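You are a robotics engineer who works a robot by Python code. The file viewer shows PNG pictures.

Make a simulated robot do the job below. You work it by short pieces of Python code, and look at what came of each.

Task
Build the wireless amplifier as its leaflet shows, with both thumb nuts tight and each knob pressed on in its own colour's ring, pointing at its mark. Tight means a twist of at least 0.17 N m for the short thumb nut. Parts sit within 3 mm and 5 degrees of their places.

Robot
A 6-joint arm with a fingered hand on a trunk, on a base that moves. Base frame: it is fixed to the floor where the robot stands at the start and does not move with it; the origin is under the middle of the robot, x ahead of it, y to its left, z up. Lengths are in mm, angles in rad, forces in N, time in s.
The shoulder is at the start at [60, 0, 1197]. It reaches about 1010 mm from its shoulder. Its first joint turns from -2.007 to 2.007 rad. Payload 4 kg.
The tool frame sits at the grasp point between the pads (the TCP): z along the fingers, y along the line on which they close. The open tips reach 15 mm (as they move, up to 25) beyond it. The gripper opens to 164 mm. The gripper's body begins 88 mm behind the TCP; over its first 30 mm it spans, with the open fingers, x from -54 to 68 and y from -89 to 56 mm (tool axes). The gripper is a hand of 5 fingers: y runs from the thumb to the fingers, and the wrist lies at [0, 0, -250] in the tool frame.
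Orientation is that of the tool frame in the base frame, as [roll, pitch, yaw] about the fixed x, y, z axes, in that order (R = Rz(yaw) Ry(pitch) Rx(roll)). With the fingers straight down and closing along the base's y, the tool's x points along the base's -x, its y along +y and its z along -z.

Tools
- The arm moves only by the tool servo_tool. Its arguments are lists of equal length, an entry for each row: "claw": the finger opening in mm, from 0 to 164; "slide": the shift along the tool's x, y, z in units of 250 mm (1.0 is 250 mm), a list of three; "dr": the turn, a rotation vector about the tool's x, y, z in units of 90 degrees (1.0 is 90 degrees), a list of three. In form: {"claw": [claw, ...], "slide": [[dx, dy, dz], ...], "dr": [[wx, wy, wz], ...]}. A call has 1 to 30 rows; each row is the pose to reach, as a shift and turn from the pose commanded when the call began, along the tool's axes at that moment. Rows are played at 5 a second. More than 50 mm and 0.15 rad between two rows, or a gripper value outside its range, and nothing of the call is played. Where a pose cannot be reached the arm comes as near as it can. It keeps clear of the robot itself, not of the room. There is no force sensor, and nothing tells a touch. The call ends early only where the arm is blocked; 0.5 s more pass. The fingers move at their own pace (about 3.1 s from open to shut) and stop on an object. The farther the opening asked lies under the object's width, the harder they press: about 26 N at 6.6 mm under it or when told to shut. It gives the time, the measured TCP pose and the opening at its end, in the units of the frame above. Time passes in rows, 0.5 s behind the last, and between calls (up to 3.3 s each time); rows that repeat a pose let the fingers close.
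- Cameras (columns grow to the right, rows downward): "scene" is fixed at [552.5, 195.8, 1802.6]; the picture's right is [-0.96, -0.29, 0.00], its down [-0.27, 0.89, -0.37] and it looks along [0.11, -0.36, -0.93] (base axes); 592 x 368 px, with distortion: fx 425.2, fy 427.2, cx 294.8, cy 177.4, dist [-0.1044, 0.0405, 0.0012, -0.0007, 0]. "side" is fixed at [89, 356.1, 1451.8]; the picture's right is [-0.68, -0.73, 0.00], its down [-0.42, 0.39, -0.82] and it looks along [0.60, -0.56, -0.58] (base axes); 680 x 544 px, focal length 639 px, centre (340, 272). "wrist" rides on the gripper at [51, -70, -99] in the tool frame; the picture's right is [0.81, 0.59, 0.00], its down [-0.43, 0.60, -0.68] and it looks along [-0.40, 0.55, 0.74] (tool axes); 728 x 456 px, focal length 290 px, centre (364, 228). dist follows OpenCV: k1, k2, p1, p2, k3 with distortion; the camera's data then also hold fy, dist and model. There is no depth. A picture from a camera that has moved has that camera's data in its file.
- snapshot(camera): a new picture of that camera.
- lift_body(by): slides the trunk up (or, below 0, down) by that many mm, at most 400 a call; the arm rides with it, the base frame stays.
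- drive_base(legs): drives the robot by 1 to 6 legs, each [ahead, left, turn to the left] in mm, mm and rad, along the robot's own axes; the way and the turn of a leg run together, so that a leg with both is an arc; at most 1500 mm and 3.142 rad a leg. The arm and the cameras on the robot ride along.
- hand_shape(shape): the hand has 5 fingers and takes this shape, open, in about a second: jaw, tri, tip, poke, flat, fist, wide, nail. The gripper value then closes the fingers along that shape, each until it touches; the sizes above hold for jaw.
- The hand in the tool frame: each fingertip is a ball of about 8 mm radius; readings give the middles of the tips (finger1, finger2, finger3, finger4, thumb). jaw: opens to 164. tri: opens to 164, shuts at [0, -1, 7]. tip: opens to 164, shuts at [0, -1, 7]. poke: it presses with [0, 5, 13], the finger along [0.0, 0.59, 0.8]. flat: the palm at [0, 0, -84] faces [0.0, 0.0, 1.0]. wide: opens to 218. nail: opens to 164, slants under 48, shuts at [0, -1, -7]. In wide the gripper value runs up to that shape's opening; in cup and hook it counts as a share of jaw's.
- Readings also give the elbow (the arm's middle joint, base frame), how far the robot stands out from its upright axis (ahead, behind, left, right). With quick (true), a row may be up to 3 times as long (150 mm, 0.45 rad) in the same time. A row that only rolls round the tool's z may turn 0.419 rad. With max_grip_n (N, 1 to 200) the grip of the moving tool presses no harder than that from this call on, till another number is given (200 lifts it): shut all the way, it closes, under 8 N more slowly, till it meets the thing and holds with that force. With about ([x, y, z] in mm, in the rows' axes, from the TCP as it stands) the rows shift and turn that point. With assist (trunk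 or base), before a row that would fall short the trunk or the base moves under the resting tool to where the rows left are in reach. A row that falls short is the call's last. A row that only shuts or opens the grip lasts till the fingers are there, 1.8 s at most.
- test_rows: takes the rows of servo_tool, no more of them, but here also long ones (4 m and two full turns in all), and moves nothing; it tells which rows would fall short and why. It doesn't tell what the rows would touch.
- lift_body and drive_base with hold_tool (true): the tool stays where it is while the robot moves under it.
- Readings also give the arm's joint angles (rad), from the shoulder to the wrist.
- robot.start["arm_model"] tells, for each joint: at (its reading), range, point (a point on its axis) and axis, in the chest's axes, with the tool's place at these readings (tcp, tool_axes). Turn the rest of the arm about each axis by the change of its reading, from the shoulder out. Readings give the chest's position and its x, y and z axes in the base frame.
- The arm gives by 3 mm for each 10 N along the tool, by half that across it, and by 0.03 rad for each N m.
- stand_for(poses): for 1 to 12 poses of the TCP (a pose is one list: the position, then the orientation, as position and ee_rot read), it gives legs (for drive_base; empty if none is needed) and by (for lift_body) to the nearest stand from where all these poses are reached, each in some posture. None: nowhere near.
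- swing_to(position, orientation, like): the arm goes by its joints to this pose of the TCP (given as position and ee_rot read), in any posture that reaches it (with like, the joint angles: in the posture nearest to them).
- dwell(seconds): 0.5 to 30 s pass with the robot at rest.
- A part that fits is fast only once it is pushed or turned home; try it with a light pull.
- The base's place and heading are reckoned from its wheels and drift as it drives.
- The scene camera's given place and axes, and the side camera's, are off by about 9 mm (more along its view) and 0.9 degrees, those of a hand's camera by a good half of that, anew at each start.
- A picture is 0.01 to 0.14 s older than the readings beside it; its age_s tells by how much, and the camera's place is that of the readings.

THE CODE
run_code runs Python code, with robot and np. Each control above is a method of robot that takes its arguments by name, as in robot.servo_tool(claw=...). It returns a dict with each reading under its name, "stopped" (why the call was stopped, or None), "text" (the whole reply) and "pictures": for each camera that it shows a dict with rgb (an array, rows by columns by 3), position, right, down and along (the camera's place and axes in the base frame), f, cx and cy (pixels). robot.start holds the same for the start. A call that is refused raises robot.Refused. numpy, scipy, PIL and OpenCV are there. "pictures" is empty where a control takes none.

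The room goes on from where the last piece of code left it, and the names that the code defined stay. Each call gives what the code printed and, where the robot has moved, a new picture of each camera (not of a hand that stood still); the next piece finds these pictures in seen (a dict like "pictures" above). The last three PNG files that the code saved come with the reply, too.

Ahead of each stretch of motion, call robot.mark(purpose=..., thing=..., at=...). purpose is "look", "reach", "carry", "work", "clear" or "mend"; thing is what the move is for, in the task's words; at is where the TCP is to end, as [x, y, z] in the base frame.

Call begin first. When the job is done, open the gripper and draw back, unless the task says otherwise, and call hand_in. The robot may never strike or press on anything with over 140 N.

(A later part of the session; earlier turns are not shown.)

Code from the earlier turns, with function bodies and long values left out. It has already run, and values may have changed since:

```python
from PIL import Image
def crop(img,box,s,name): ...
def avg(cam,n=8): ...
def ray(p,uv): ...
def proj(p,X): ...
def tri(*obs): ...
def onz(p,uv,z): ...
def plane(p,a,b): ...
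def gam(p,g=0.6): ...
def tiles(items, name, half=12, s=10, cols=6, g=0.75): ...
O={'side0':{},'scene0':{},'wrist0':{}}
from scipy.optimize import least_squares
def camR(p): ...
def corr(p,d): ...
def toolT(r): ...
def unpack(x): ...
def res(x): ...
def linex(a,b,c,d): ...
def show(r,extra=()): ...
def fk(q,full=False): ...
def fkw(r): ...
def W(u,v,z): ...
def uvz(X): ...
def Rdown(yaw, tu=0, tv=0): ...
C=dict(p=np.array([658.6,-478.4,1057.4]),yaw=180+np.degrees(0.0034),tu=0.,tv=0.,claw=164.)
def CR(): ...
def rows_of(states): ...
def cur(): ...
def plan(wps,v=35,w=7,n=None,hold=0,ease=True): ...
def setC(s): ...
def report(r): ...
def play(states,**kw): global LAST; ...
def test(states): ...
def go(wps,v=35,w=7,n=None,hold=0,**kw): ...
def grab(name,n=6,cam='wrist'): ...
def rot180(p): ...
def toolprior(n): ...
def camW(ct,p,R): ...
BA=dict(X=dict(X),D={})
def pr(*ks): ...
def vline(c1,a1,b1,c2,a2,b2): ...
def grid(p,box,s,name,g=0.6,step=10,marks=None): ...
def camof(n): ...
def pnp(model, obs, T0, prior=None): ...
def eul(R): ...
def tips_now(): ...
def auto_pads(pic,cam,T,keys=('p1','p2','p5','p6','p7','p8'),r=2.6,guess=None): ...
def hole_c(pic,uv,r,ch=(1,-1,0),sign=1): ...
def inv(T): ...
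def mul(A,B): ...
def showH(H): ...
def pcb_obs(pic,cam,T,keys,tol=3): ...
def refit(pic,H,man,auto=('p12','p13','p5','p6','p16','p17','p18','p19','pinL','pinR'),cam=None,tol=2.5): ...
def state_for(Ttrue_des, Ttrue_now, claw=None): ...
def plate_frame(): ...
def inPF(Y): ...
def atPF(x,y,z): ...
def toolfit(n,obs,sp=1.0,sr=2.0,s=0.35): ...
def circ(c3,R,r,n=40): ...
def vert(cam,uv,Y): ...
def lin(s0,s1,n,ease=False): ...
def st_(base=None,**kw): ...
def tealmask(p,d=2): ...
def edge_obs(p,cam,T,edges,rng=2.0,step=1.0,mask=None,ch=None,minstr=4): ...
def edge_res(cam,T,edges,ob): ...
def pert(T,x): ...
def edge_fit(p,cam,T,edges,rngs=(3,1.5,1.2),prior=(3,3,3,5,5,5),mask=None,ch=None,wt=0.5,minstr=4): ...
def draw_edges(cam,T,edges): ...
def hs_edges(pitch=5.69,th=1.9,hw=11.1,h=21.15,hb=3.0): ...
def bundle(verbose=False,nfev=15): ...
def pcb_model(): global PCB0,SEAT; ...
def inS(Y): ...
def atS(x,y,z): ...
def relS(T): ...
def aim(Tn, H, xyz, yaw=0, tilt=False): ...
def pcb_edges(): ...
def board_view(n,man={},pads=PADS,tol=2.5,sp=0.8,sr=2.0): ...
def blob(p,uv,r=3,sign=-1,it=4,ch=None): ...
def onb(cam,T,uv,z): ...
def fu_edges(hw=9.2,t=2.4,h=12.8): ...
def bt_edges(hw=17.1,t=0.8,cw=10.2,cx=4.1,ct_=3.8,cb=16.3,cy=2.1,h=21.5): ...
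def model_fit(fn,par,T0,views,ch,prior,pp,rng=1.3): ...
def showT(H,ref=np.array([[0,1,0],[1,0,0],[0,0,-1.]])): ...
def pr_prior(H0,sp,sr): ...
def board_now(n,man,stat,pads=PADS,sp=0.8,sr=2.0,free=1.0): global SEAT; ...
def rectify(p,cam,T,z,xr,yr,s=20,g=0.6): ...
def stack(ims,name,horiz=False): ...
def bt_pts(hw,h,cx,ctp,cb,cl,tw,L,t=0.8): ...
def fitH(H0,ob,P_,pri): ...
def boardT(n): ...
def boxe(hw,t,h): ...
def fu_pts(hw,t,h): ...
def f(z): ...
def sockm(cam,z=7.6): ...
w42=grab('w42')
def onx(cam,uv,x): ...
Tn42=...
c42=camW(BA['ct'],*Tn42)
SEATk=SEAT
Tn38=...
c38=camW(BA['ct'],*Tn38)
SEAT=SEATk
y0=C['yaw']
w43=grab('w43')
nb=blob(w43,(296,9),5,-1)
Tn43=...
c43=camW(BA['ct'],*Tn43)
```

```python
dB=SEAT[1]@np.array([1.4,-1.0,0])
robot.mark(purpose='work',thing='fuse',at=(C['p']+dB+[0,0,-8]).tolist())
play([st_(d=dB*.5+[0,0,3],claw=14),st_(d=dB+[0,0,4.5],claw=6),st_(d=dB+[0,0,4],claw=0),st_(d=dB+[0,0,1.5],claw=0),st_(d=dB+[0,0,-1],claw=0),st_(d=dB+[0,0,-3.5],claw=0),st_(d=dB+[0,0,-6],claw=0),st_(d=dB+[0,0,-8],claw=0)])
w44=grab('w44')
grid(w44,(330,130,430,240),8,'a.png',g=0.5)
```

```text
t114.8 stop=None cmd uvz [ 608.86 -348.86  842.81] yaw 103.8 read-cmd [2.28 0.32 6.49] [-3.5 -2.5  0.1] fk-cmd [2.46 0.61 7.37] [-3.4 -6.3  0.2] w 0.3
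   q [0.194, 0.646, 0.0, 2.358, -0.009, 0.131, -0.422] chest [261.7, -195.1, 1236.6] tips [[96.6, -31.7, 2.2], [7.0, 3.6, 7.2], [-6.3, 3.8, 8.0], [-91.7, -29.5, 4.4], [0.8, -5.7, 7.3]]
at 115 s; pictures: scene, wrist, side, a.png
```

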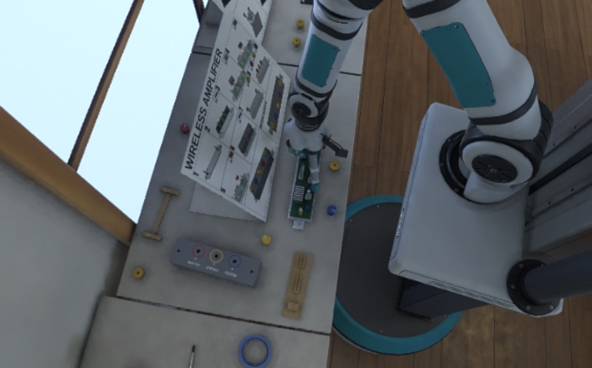

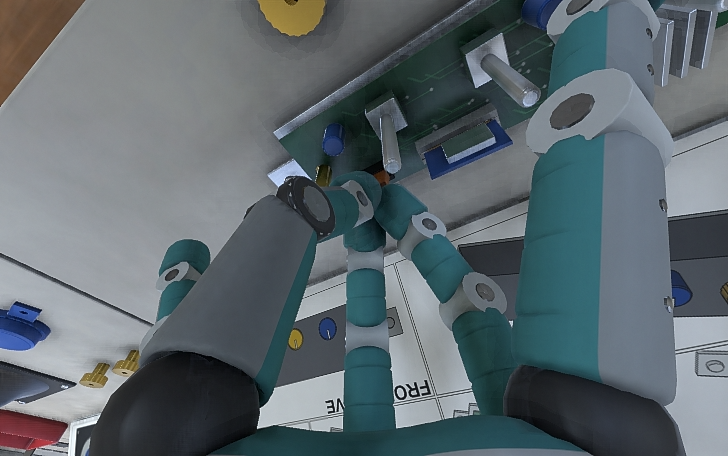

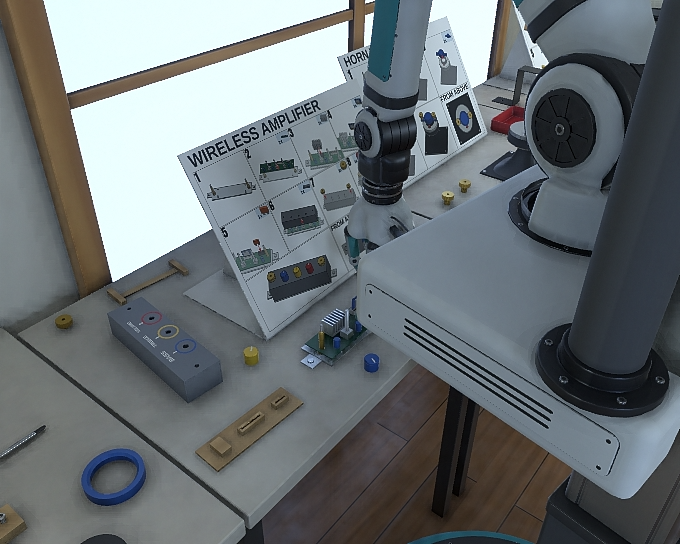

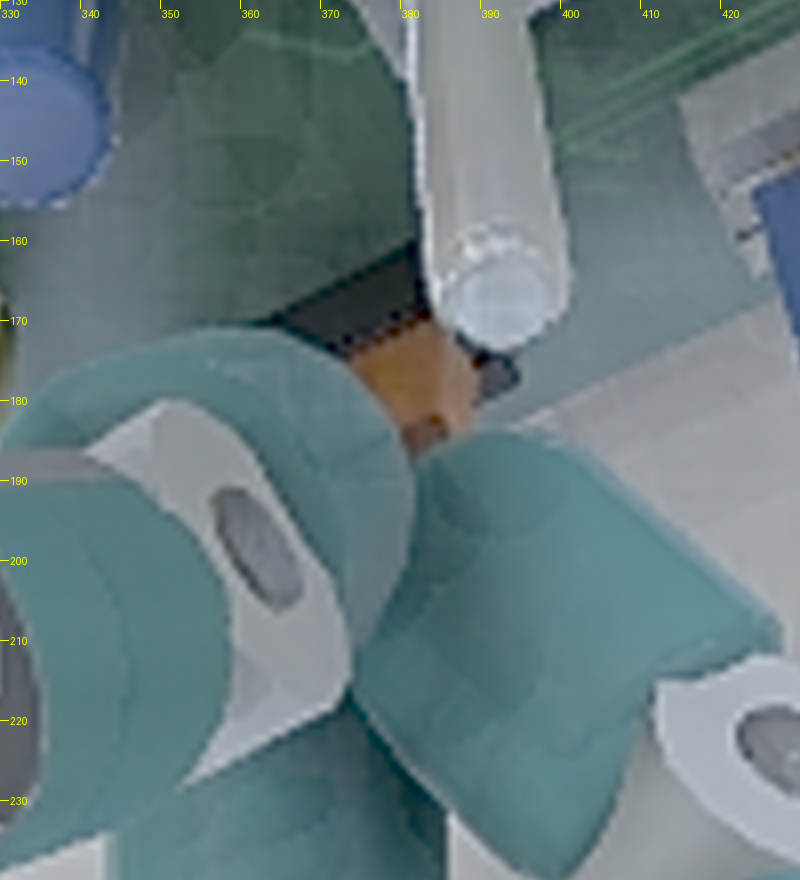

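```python
Tn44=board_now('w44',{'shaft3':(392.3,167.8),'cap3':(333.0,145.7)},{},free=1.0)
c44=camW(BA['ct'],*Tn44)
rectify(w44,c44,SEAT,7.6,(4,28),(-84,-52),s=26,g=0.45).save('a.png')
for uv,x in [((384.8,169.0),12.1),((374,174.5),12.1),((384.8,181.5),12.1)]: print('fuse',onx(c44,uv,x))
print(relS(Tn44))
sc=grab('scene44',cam='scene'); sd=grab('side44',cam='side')
grid(sd,(90,280,250,420),7,'b.png',g=0.7)
for k in ['covBa','covBb','covRa','covRb','cov_b','cov_y','cov_r','cov_h1','cov_h2','postN','postF','nutA','nutB']: print(k,uvz(BA['X'][k]),[n for n in O if k in O[n]])
```

```text
{'p1': (-0.5, -0.2), 'p2': (0.4, -0.3), 'p5': (0.1, 0.4), 'p6': (0.7, 0.4), 'p7': (0.1, 0.4), 'p9': (-2.3, -2.7), 'p10': (0.1, 0.5), 'p11': (0.2, 0.1), 'p14': (-0.0, 0.1), 'shaft3': (0.2, -0.1), 'cap3': (0.5, 0.3)}
true-cmd [1.78 0.31 6.4 ] [-3.2 -5.   0.4] board in plate [-1.11 -0.55  0.91] -0.11444884731360572
fuse [ 12.1  -57.65   6.25]
fuse [ 12.1  -64.     6.32]
fuse [ 12.1  -58.26  17.14]
(array([ 11.95, -66.79,  38.68]), array([179.78,   0.24,  95.2 ]))
covBa [666.64 -59.7  840.09] ['side0', 'w15', 'w18', 'w23']
covBb [672.15  -1.93 840.36] ['side0', 'w15', 'w23']
covRa [868.35 -78.76 840.3 ] ['side0', 'w3']
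covRb [874.27 -20.79 840.34] ['side0', 'w3']
cov_b [725.39 -48.05 840.27] ['side0', 'scene0', 'wrist0', 'wrist1', 'w3', 'w15', 'w16', 'w23']
cov_y [769.15 -51.73 840.38] ['side0', 'scene0', 'wrist0', 'w15', 'w16', 'w23']
cov_r [813.14 -56.14 840.32] ['side0', 'scene0', 'wrist0', 'w3', 'w15', 'w23']
cov_h1 [858.19 -48.31 840.33] ['side0', 'scene0', 'wrist0', 'w3', 'w15']
cov_h2 [682.43 -31.92 840.47] ['side0', 'scene0', 'wrist1', 'w15', 'w16', 'w18', 'w23']
postN [ 598.1  -193.39  853.83] ['side0', 'wrist0', 'w2']
postF [ 600.15 -369.84  853.66] ['side0', 'wrist1', 'w18']
nutA [ 532.53 -335.81  812.52] ['side0', 'scene0', 'wrist0', 'wrist1', 'w11', 'w12']
nutB [947.2   14.81 812.55] ['side0', 'scene0', 'wrist0']
at 115 s; pictures: a.png, b.png
```

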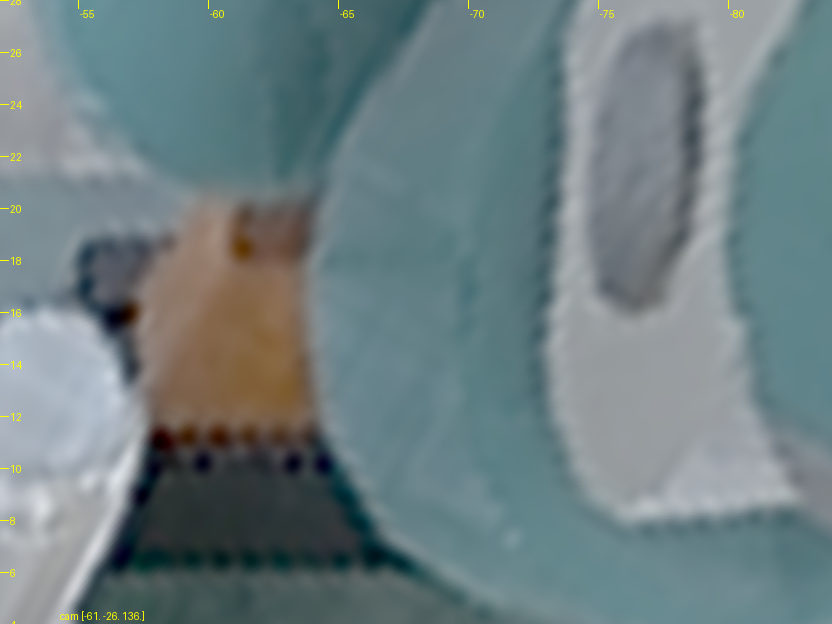

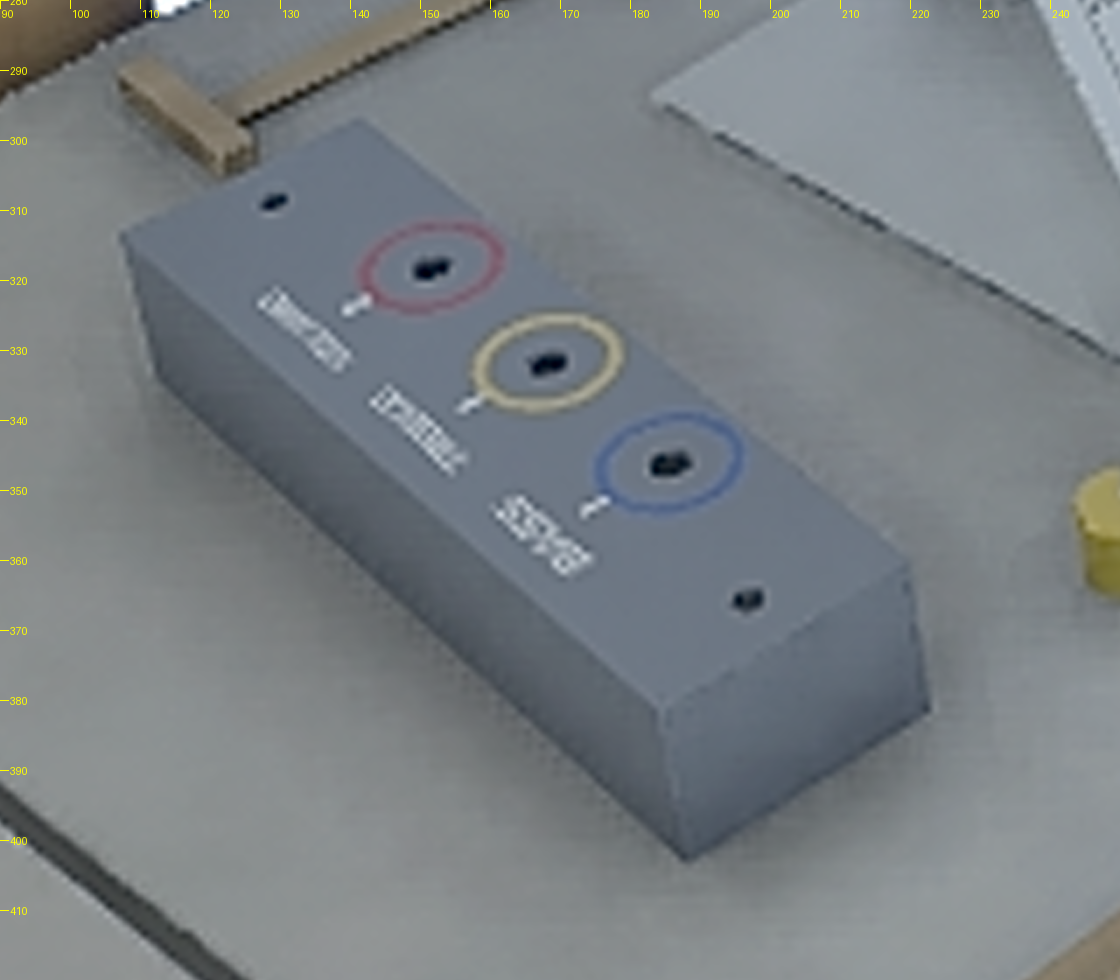

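```python
for k in ['leafBL','leafBR','leafTL','footL']: print(k,uvz(BA['X'][k]))
LBL,LBR,LTL=[BA['X'][k] for k in ('leafBL','leafBR','leafTL')]
e1=(LBR-LBL); L1=np.linalg.norm(e1); e1/=L1; e2=LTL-LBL; e2-=e1*(e2@e1); L2=np.linalg.norm(e2); e2/=L2
def dleaf(P):
    d=P-LBL; a=np.clip(d@e1,-5,L1+450); b=np.clip(d@e2,0,L2+4); return np.linalg.norm(d-a[:,None]*e1-b[:,None]*e2,axis=1)-3
def hand_sph(shape,claw,extra=None):
    S=[]; r=claw/2+8
    def chain(a,b,r0,r1,n=5):
        for t in np.linspace(0,1,n): S.append([*(np.array(a)*(1-t)+np.array(b)*t),r0+(r1-r0)*t])
    for ang in (-18,54,126,198,-90):
        u=np.array([np.cos(np.radians(ang)),np.sin(np.radians(ang)),0])
        if shape=='tri' and ang in(-18,198): chain(u*119+[0,0,-9],u*55+[0,0,-95],11,14); continue
        kn=max(58 if ang==-90 else 48,r*0.55+(48 if ang==-90 else 38))
        chain(u*r+[0,0,8],u*kn+[0,0,-55],10,16 if ang==-90 else 13); chain(u*kn+[0,0,-55],u*45+[0,0,-100],16 if ang==-90 else 13,16,3)
    chain([0,0,-110],[0,0,-260],58,55,4); S.append([53,-73,-108,27])
    if extra is not None: S+=extra
    return np.array(S,float)
def clearance(states,shape='tri',extra=None,v=True):
    out=[]; prev=cur()
    for s in states:
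        m=1e9
        for t in (0.5,1):
            q=prev+(s-prev)*t; S=hand_sph(shape,q[6],extra); P=q[:3]+S[:,:3]@Rdown(*q[3:6]).T; d=dleaf(P)-S[:,3]; m=min(m,d.min())
        out.append(m); prev=s
    if v: print(' '.join('(%d,%d,%d|%d|%d)'%(*uvz(s[:3]),s[3],o) for s,o in zip(states,out)))
    return min(out)
X=BA['X']; cc=(X['cov_h1']+X['cov_h2'])/2; ey=X['cov_h2']-X['cov_h1']; ey[2]=0; ey/=np.linalg.norm(ey); cc[2]=840.35
COV0=(cc,np.array([np.cross(ey,[0,0,1]),ey,[0,0,1]]).T)
COV={k:COV0[1].T@(X[k]-cc) for k in ['covBa','covBb','covRa','covRb','cov_b','cov_y','cov_r','cov_h1','cov_h2']}; print({k:v.round(1) for k,v in COV.items()})
yc=np.degrees(np.arctan2(ey[1],ey[0])); print(yc,uvz(cc))
pg=cc+COV0[1][:,0]*1.0+W(1.0,-1.2,0); pg[2]=840.35-14+7
rowsA=[st_(d=[0,0,7]),st_(d=[0,0,22],claw=6),st_(d=[0,0,42],claw=16)]
Csave=dict(C); setC(rowsA[-1])
rowsB=plan([dict(p=W(596,-260,900),yaw=117,claw=40),dict(p=W(595,-140,905),yaw=146,claw=70),dict(p=W(640,-52,900),yaw=173,claw=84),dict(p=W(710,-37,890),yaw=yc,claw=86),dict(p=pg+[0,0,36],claw=86),dict(p=pg,claw=84)],v=38,w=8)
C.update(Csave); print(len(rowsB),clearance(rowsA+rowsB))
r=robot.test_rows(**rows_of((rowsA+rowsB)[:30])); print(r['text'][:300])
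```

```text
leafBL [ 677.72 -160.56  802.82]
leafBR [ 690.99 -580.25  802.88]
leafTL [ 827.78 -155.13 1063.41]
footL [ 869.54 -154.51  802.32]
{'covBa': array([-29.1, 101.4,  -0.3]), 'covBb': array([ 28.9, 101.3,   0. ]), 'covRa': array([ -29.4, -101.2,   -0. ]), 'covRb': array([  28.9, -101.7,   -0. ]), 'cov_b': array([-12.1,  44. ,  -0.1]), 'cov_y': array([-11.7,   0.1,   0. ]), 'cov_r': array([-12. , -44.1,  -0. ]), 'cov_h1': array([ -0. , -88.3,  -0. ]), 'cov_h2': array([-0. , 88.3,  0.1])}
-177.32566687419958 [770.31 -40.12 840.35]
(608,-348,849|103|62) (608,-348,864|103|68) (608,-348,884|103|73) (607,-339,886|104|77) (603,-322,890|107|79) (599,-296,895|110|81) (596,-270,899|115|82) (595,-246,900|119|80) (593,-221,902|124|78) (592,-198,903|130|76) (592,-175,904|136|74) (593,-153,904|142|71) (596,-131,904|148|58) (605,-108,904|155|39) (617,-84,902|162|18) (629,-65,901|168|7) (638,-53,900|172|12) (641,-51,899|172|21) (643,-50,899|172|22) (645,-50,899|171|21) (647,-49,898|169|19) (649,-49,898|167|17) (651,-48,898|165|13) (653,-48,898|162|9) (654,-47,897|159|5) (656,-47,897|155|1) (657,-46,897|151|0) (658,-46,897|146|0) (659,-45,897|141|4) (661,-45,897|136|11) (662,-45,896|131|19) (662,-44,896|125|28) (663,-44,896|119|38) (664,-44,896|112|49) (665,-44,896|106|60) (665,-43,896|99|64) (666,-43,896|92|61) (667,-43,896|84|59) (667,-43,896|77|58) (667,-43,896|69|58) (668,-42,896|62|59) (668,-42,896|54|60) (669,-42,895|46|63) (669,-42,895|37|66) (669,-42,895|29|66) (670,-42,895|21|61) (670,-42,895|13|58) (670,-42,895|4|57) (671,-42,895|-3|57) (671,-42,895|-11|58) (671,-42,895|-20|60) (672,-42,895|-28|62) (672,-41,895|-36|51) (672,-41,895|-45|37) (673,-41,895|-53|22) (673,-41,895|-61|7) (674,-41,895|-69|-4) (674,-41,895|-76|-5) (675,-41,895|-84|4) (676,-41,895|-91|16) (677,-41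,894|-98|29) (677,-41,894|-105|37) (678,-41,894|-112|41) (679,-41,894|-119|46) (680,-40,894|-125|44) (681,-40,894|-131|41) (683,-40,894|-137|39) (684,-40,893|-142|38) (685,-40,893|-147|38) (687,-40,893|-152|39) (688,-39,893|-156|40) (690,-39,892|-160|42) (692,-39,892|-164|43) (694,-39,892|-167|45) (696,-38,892|-170|46) (698,-38,891|-172|47) (701,-38,891|-174|47) (703,-37,890|-176|46) (706,-37,890|-176|46) (709,-37,890|-177|44) (726,-37,887|-177|32) (761,-39,877|-177|18) (771,-40,862|-177|19) (771,-40,844|-177|24) (771,-40,833|-177|29)
82 -5.305709855469811
every row is in reach
fingertips at the last pose, as now bent (base frame): [[568.0, 92.0, 895.0], [658.0, 56.0, 890.0], [667.0, 47.0, 889.0], [707.0, -37.0, 893.0], [656.0, 44.0, 890.0]]
at 115 s; pictures: scene, wrist, side
```

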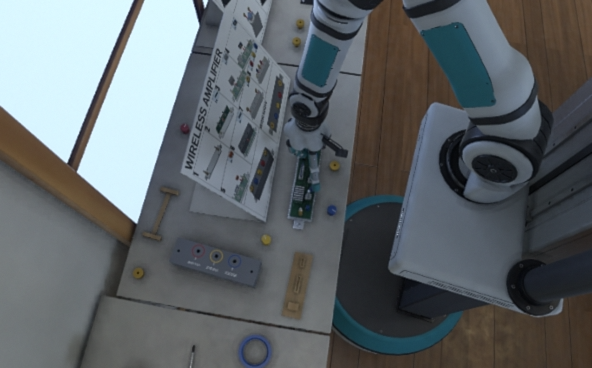

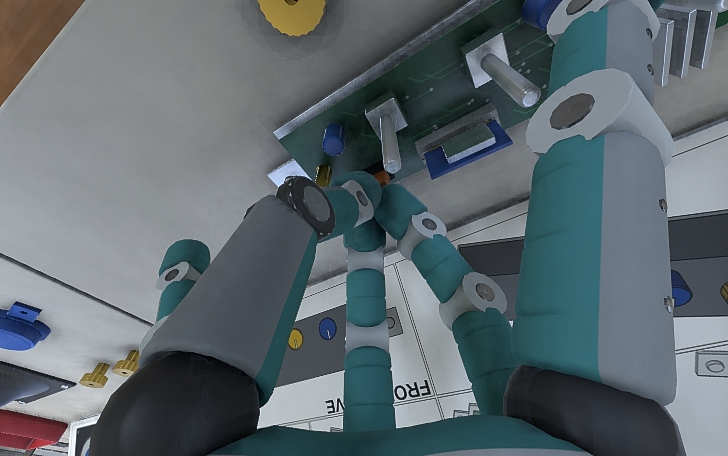

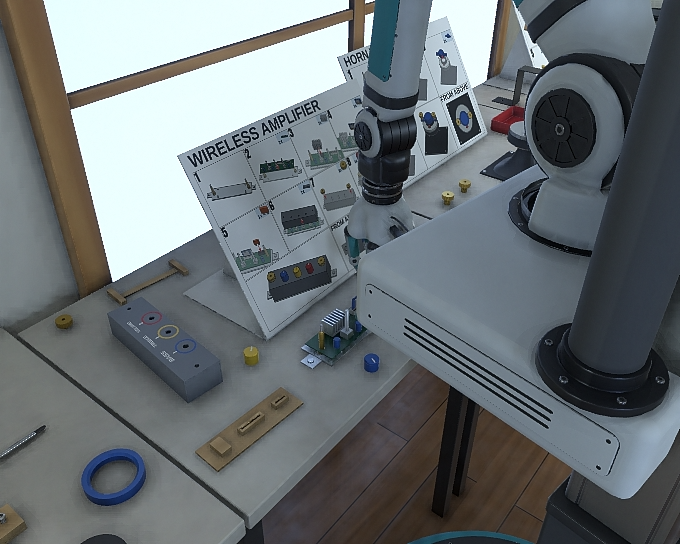

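```python
yc%=360
rowsA=[st_(d=[0,0,7]),st_(d=[0,0,22],claw=6),st_(d=[0,0,42],claw=16)]
Csave=dict(C); setC(rowsA[-1])
rowsB=plan([dict(p=W(596,-260,900),yaw=120,claw=40),dict(p=W(592,-140,905),yaw=148,claw=68),dict(p=W(625,-42,902),yaw=173,claw=82),dict(p=W(700,-28,892),yaw=yc,claw=84),dict(p=pg+W(-4,2,38),claw=84),dict(p=pg+[0,0,20],claw=82)],v=40,w=8.2)
setC(rowsB[-1]); rowsC=plan([dict(p=pg,claw=76)],v=12)
C.update(Csave); print(len(rowsB),clearance(rowsA+rowsB+rowsC))
r=robot.test_rows(**rows_of((rowsA+rowsB)[:30])); print(r['text'][:300])
```

```text
(608,-348,849|103|62) (608,-348,864|103|68) (608,-348,884|103|73) (606,-336,887|105|77) (602,-311,892|110|79) (597,-276,898|116|81) (594,-242,901|123|80) (591,-208,903|131|79) (589,-176,904|138|77) (591,-145,904|146|66) (597,-112,904|154|48) (606,-78,903|162|27) (618,-50,902|170|19) (637,-35,900|176|33) (677,-27,895|181|57) (716,-30,888|182|44) (756,-36,879|182|22) (769,-38,866|182|21) (771,-40,853|182|23) (771,-40,850|182|26) (771,-40,843|182|27) (771,-40,836|182|30) (771,-40,833|182|30)
16 19.89107910684305
every row is in reach
fingertips at the last pose, as now bent (base frame): [[674.0, 32.0, 851.0], [762.0, 73.0, 846.0], [775.0, 73.0, 845.0], [862.0, 43.0, 849.0], [769.0, 63.0, 846.0]]
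at 115 s; pictures: scene, wrist, side
```

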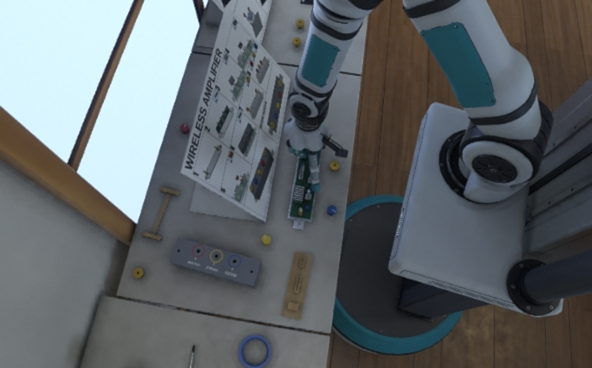

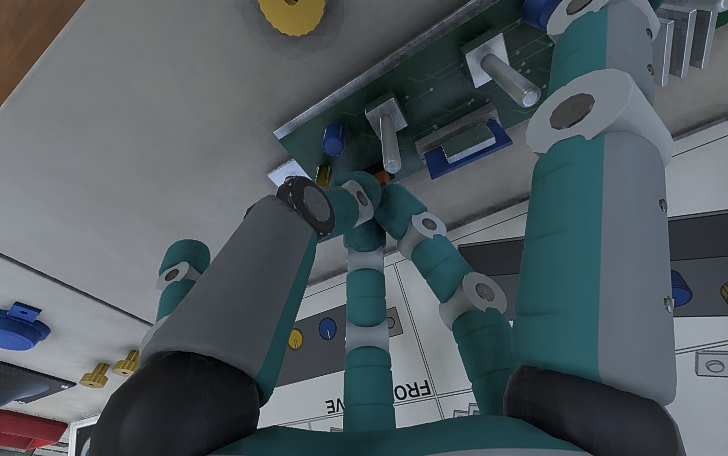

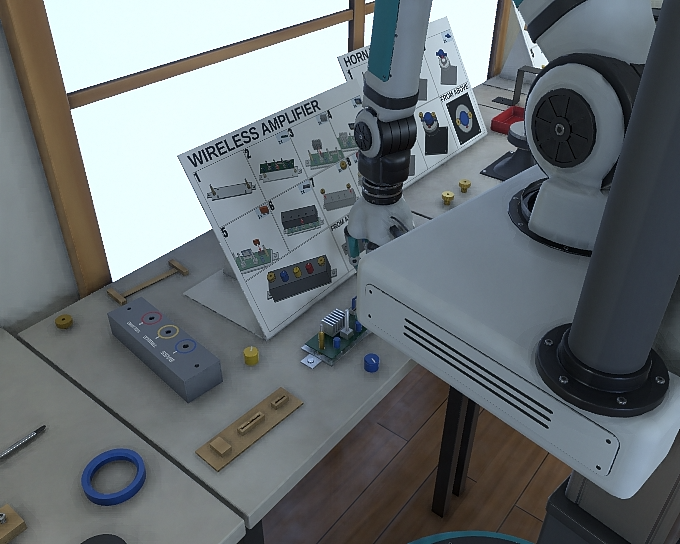

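```python
pg=cc+W(1.0,-1.2,0); pg[2]=840.35-14+7
robot.mark(purpose='clear',thing='fuse',at=(C['p']+[0,0,42]).tolist())
play([st_(d=[0,0,7]),st_(d=[0,0,22],claw=10),st_(d=[0,0,42],claw=22)])
w45=grab('w45')
robot.mark(purpose='reach',thing='cover',at=pg.tolist())
rowsB=plan([dict(p=W(596,-260,900),yaw=120,claw=48),dict(p=W(592,-140,905),yaw=148,claw=76),dict(p=W(625,-42,902),yaw=173,claw=90),dict(p=W(700,-28,892),yaw=yc,claw=92),dict(p=pg+W(-4,2,42),claw=92),dict(p=pg+[0,0,28],claw=92)],v=40,w=8.2)
print(clearance(rowsB,v=False))
play(rowsB)
w46=grab('w46')
Image.fromarray(gam(w45,0.7)).resize((1456,912),Image.BICUBIC).save('a.png')
Image.fromarray(gam(w46,0.7)).resize((1456,912),Image.BICUBIC).save('b.png')
```

```text
t115.9 stop=None cmd uvz [ 608.86 -348.86  884.81] yaw 103.8 read-cmd [-0.57  1.63 -0.71] [-1.8  3.3 -2.9] fk-cmd [0.45 0.93 0.97] [-2.3  0.  -2. ] w 17.7
   q [0.194, 0.527, 0.0, 2.396, -0.007, 0.218, -0.422] chest [262.0, -195.5, 1236.4] tips [[112.8, -36.1, -10.8], [10.6, 13.7, 7.0], [-9.7, 13.4, 6.3], [-112.0, -36.2, -9.3], [0.2, -18.1, 6.5]]
18.398031894449524
t119.6 stop=None cmd uvz [771.31 -41.32 861.35] yaw 182.7 read-cmd [-0.43  0.23 -1.85] [-0.9  7.  -1.1] fk-cmd [-2.    0.89 -1.13] [-2.6  4.6 -0.8] w 90.5
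   q [-0.525, 0.833, 0.0, 1.799, 0.003, 0.513, -1.091] chest [261.8, -193.7, 1236.3] tips [[110.3, -35.7, -10.0], [30.2, 43.8, 6.7], [-30.9, 42.9, 6.9], [-112.0, -35.8, -11.3], [0.1, -54.0, 6.8]]
at 120 s; pictures: scene, wrist, side, a.png, b.png
```

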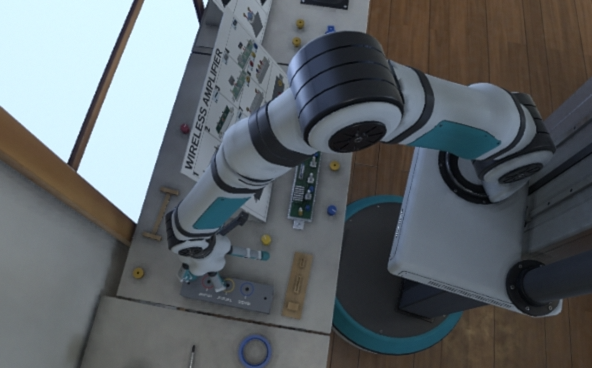

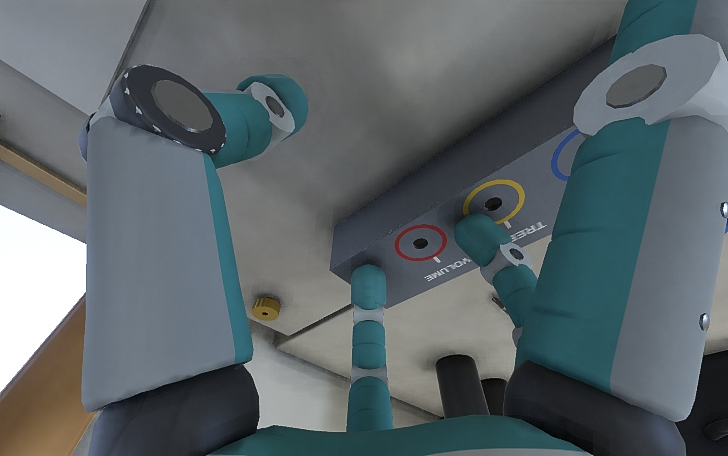

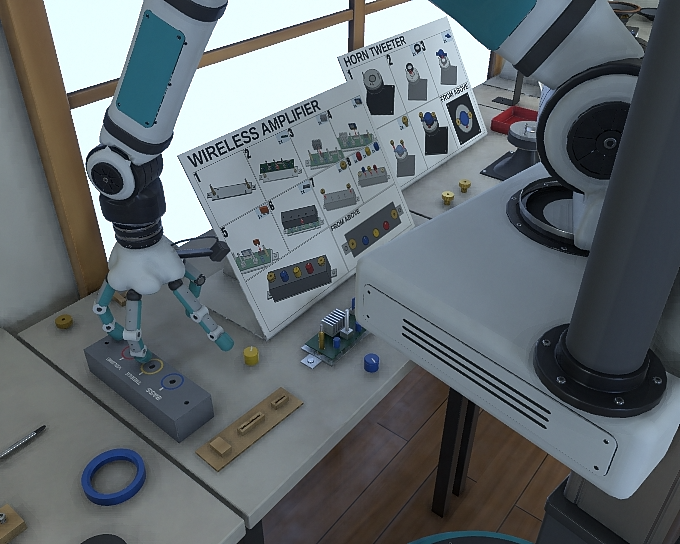

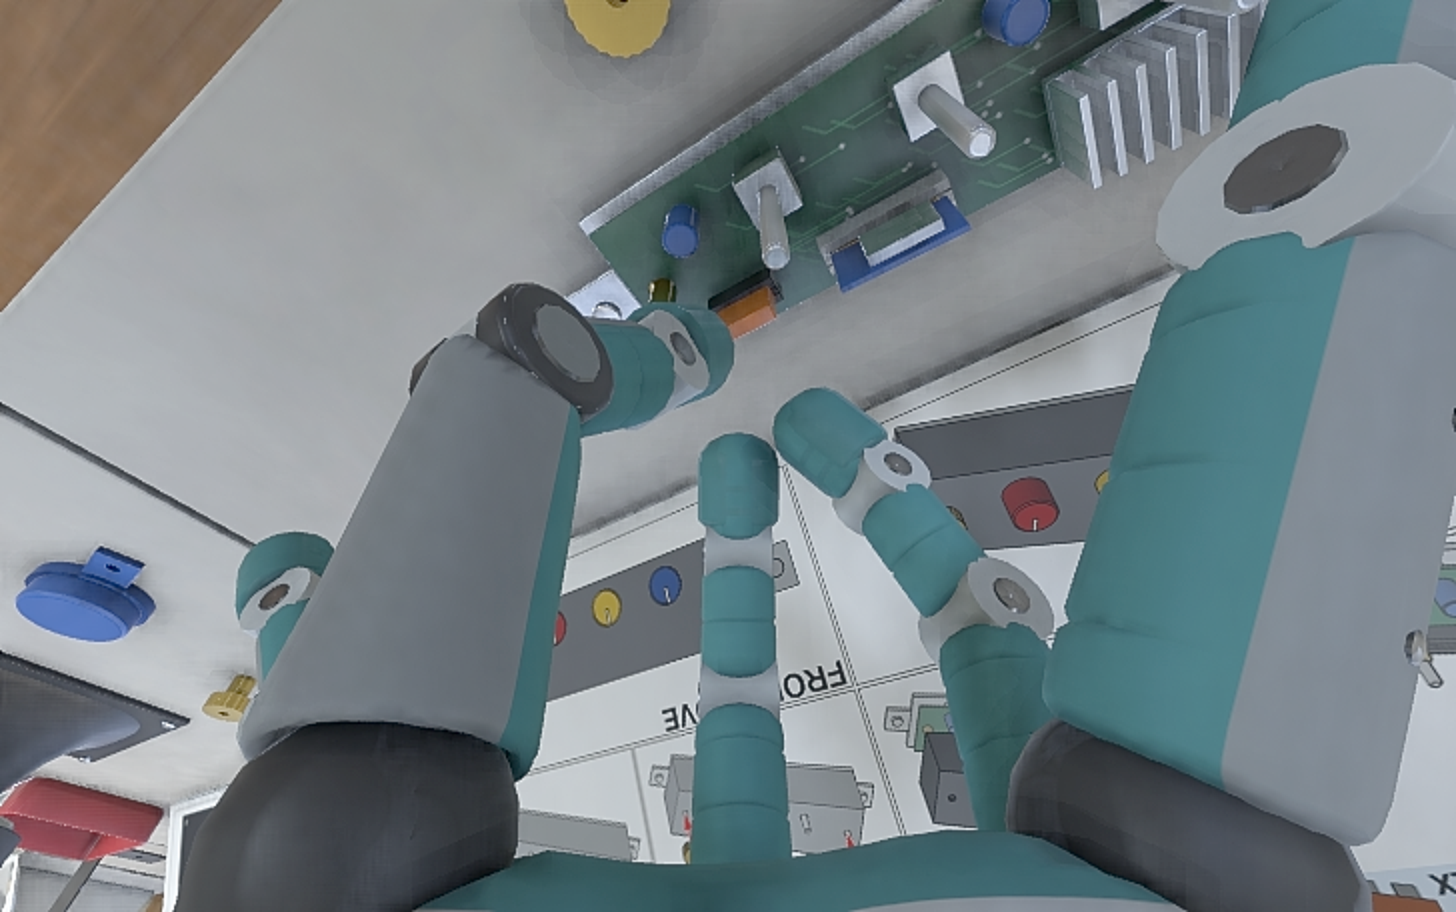

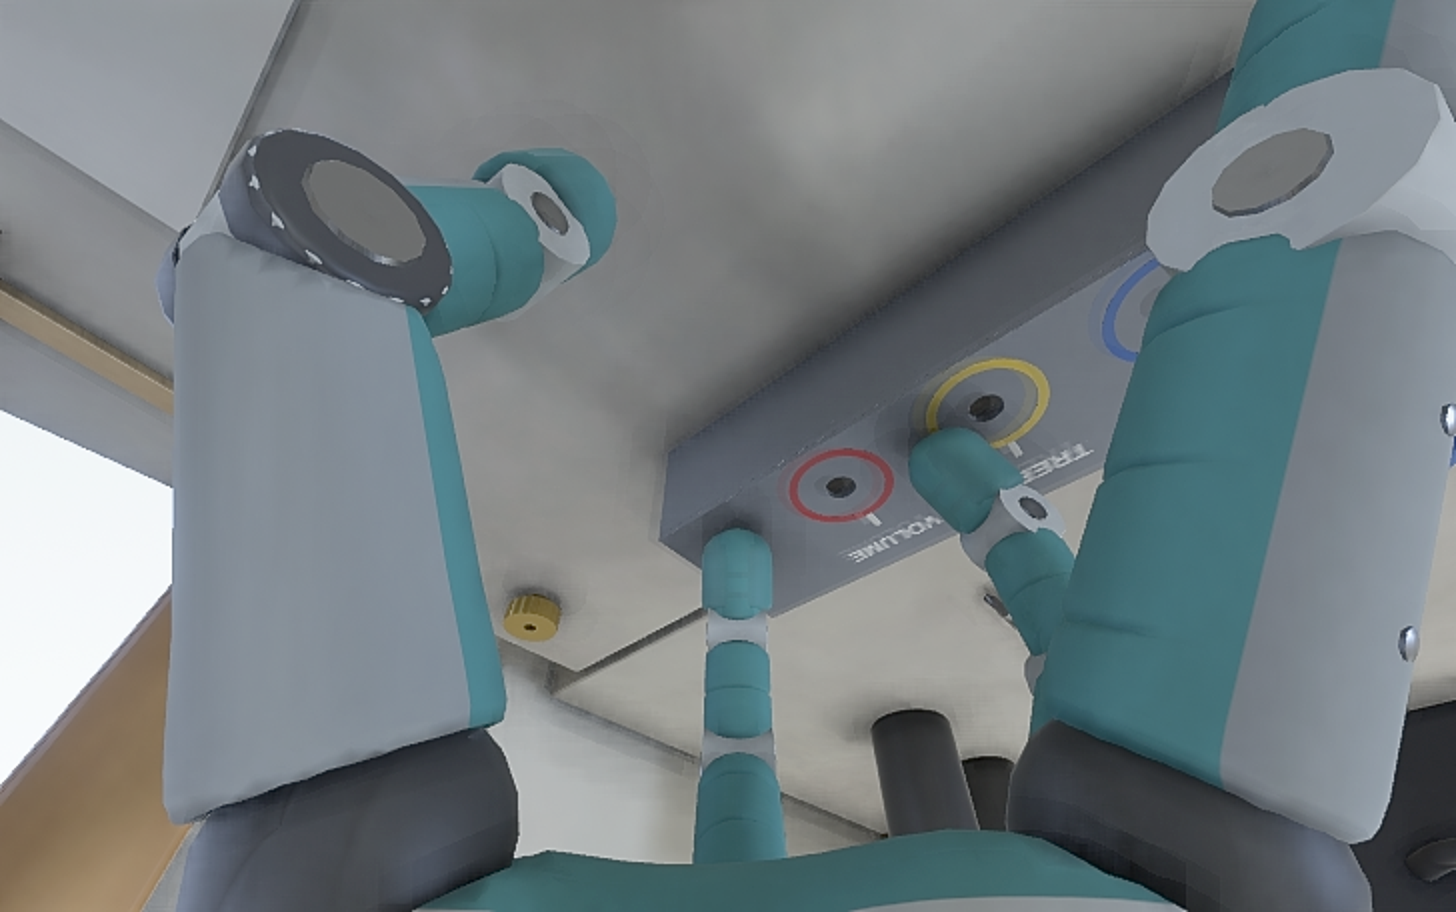

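```python
sd=grab('side46',cam='side'); sc=grab('scene46',cam='scene')
grid(sd,(70,320,230,455),7,'a.png',g=0.7)
grid(w46,(310,120,600,320),4,'b.png',g=0.7)
grid(sc,(170,255,290,325),8,'c.png',g=0.7)
print(O['side0'])
```

```text
{'nutA': (412.65, 317.32), 'nutB': (63.49, 319.34), 'cov_h1': (128.92, 308.86), 'cov_h2': (197.02, 365.87), 'cov_y': (168.39, 332.11), 'cov_r': (151.54, 318.51), 'cov_b': (185.49, 346.53), 'pcb_h1': (96.76, 304.82), 'leafTL': (177.0, 155.8), 'leafBL': (266.8, 340.5), 'leafBR': (414.6, 226.8), 'footL': (183.3, 293.5), 'tabBL': (17.5, 334), 'tabFR': (519.3, 253), 'plNL': (300.8, 348.2), 'plNR': (331.6, 365.0), 'plFR': (408.5, 299.5), 'plFL': (379.7, 285.5), 'hol1': (304.2, 403.3), 'hol2': (219, 472), 'hol3': (195.8, 452.9), 'postN': (321.4, 324.6), 'postF': (391.2, 270.2), 'f2': (556.2, 267.5), 'f3': (476, 228.5), 'f1': (630.2, 245.3), 'th': (590, 199.5), 'pcbLN': (101.3, 314.3), 'pcbLF': (83.0, 301.6), 'pcbRN': (196.6, 260.8), 'pcbRF': (177, 250.3), 'covRa': (142.2, 296.8), 'covRb': (107, 313.0), 'covBa': (219.8, 360.3), 'covBb': (185.0, 381.8), 'shaft1': (119, 270.3), 'shaft2': (142, 258), 'shaft3': (163.3, 246.8), 'tabNRa': (312.9, 368.4), 'tabNLa': (300.3, 361.7), 'tabFRa': (407, 289.8), 'tabFLa': (395.3, 284.1), 'cap3': (180, 257.8), 'cap1': (109.7, 297), 'studNR': (340, 348.5), 'studFL': (373, 293.6), 'studFR': (393.8, 303.3), 'lfA': (352.6, 244), 'lfB': (321.3, 261), 'lfD': (394.2, 214.2), 'hs_LN': (214.3, 447.6), 'hs_LF': (202.3, 438), 'hs_RN': (236.9, 430), 'hs_RF': (224.5, 420.5), 'hs_bLN': (216, 459.3), 'hs_bRN': (238.2, 441), 'bt_L': (240.4, 418.8), 'bt_R': (260.4, 403.5), 'can_L': (245.7, 420.3), 'can_R': (257.4, 411.2), 'fu_LN': (276, 397.7), 'fu_RN': (286.2, 390), 'fu_LF': (273.5, 395.6), 'fu_RF': (283.8, 388)}
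at 120 s; pictures: a.png, b.png, c.png
```

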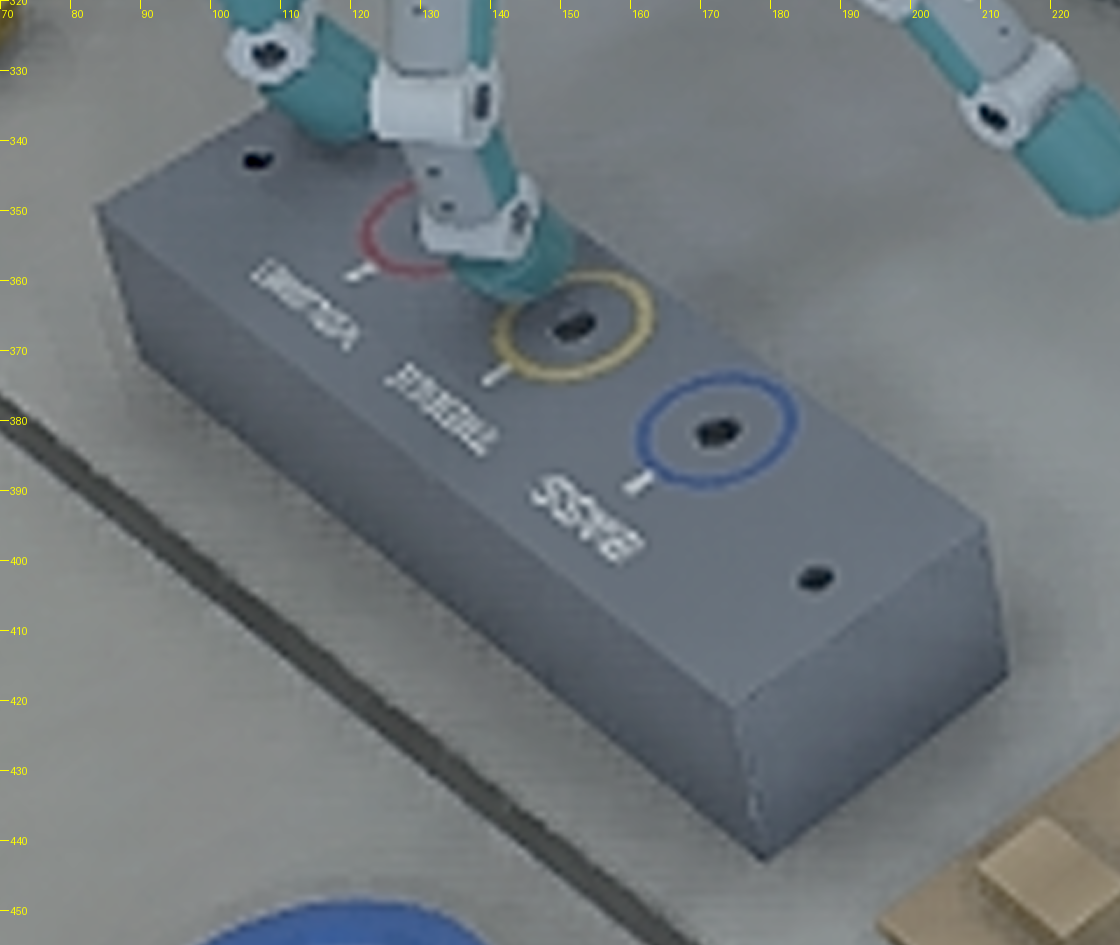

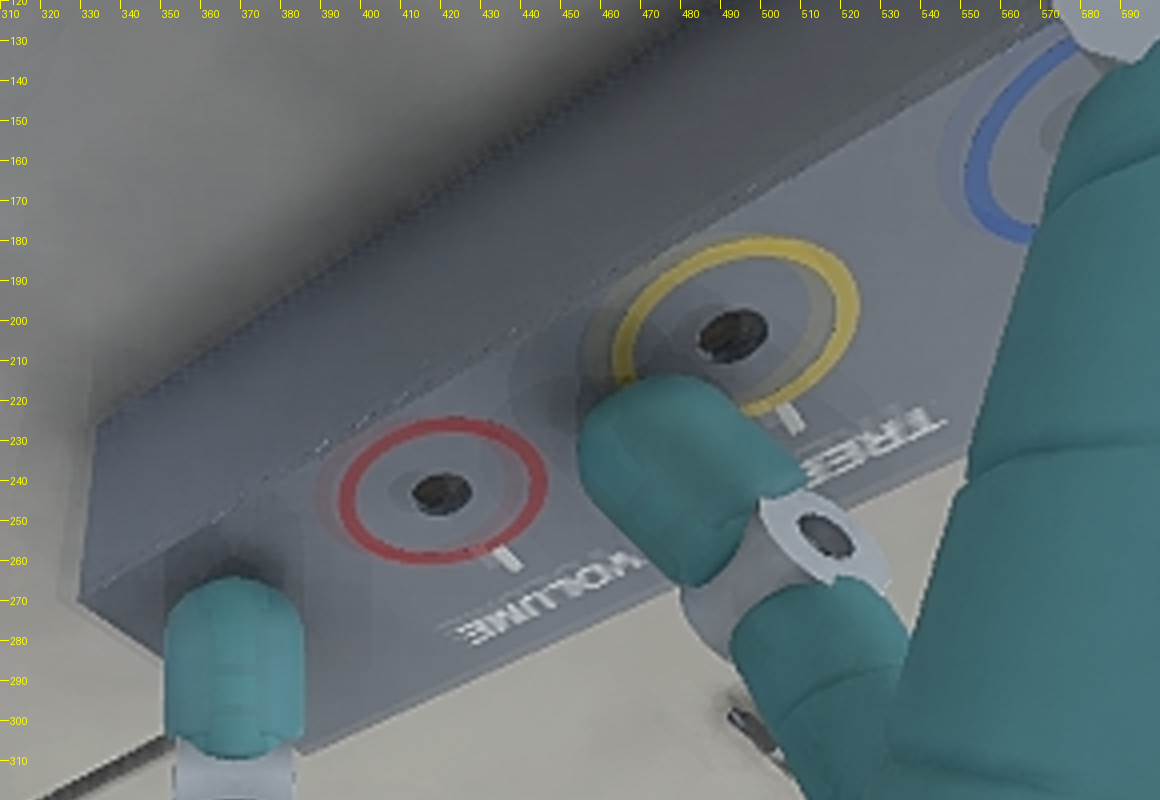

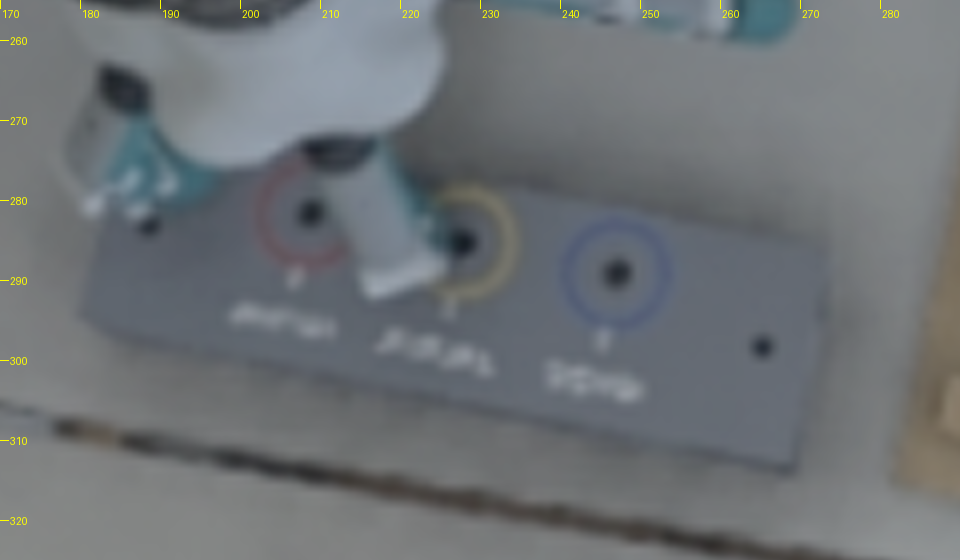

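```python
w47=grab('w47'); sd2=grab('side47',cam='side')
print(np.abs(sd2['rgb'].astype(float)-sd['rgb'])[330:450,80:220].mean())
cs=BA['cams']['side0']
obS={k:blob(sd2,uv,3,-1) for k,uv in {'cov_h1':(106.8,343),'cov_h2':(186.5,402.5),'cov_y':(152,366.5),'cov_b':(172.5,381.5)}.items()}
obS.update({'covRb':(83.5,349.3),'covBa':(210.8,395.2),'covBb':(175.2,421.2)})
obW={k:blob(w47,uv,9,-1) for k,uv in {'cov_y':(493.2,204),'cov_r':(420.5,243.5)}.items()}; obW['covRa']=(329.5,270)
nB=blob(w47,(265,313.5),2.5,-1); print(obS,obW,nB)
c47=camof('w47')
def fitC(T0,views,pri=(100,100,.3,.2,.2,30)):
    def f(x):
        T=pert(T0,x); return np.r_[np.concatenate([(np.atleast_2d(proj(c,[T[0]+T[1]@COV[k] for k in o]))-np.array(list(o.values()))).ravel()/s for c,o,s in views]),x/np.array(pri)]
    s=least_squares(f,np.zeros(6)); print(s.fun.round(1)); T=pert(T0,s.x); print(uvz(T[0]),eul(T[1])); return T
COV1s=fitC(COV0,[(cs,obS,.35)]); COV1=fitC(COV1s,[(cs,obS,.35),(c47,obW,1.0)])
print('nutB',uvz(onz(c47,nB,812.55)))
grid(w47,(310,120,600,320),4,'b.png',g=0.7)
grid(w47,(240,285,300,335),14,'a.png',g=0.7)
```

```text
0.3603571428571429
{'cov_h1': (106.76, 343.01), 'cov_h2': (186.63, 402.73), 'cov_y': (152.13, 366.78), 'cov_b': (172.65, 381.84), 'covRb': (83.5, 349.3), 'covBa': (210.8, 395.2), 'covBb': (175.2, 421.2)} {'cov_y': (493.65, 204.22), 'cov_r': (420.8, 243.62), 'covRa': (329.5, 270)} (264.76, 313.74)
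[ 0.5  0.1  0.3  0.3 -0.6 -0.1 -0.4 -0.5 -0.2  0.2  1.  -0.2 -0.7  0.1 -0.5  0.5 -0.1 -0.2 -0.1  0.2]
[728.53  19.75 840.33] [-0.04 -0.01 89.29]
[ 0.7  0.1  0.4  0.3 -0.5 -0.  -0.3 -0.5  0.   0.2  1.1 -0.1 -0.7  0.1  0.4  0.3 -0.2  0.2 -0.3  0.6  0.  -0.  -0.4  0.1 -0.2 -0. ]
[728.6   19.67 840.21] [-0.03 -0.05 89.28]
nutB [945.1   14.99 812.55]
at 120 s; pictures: b.png, a.png
```

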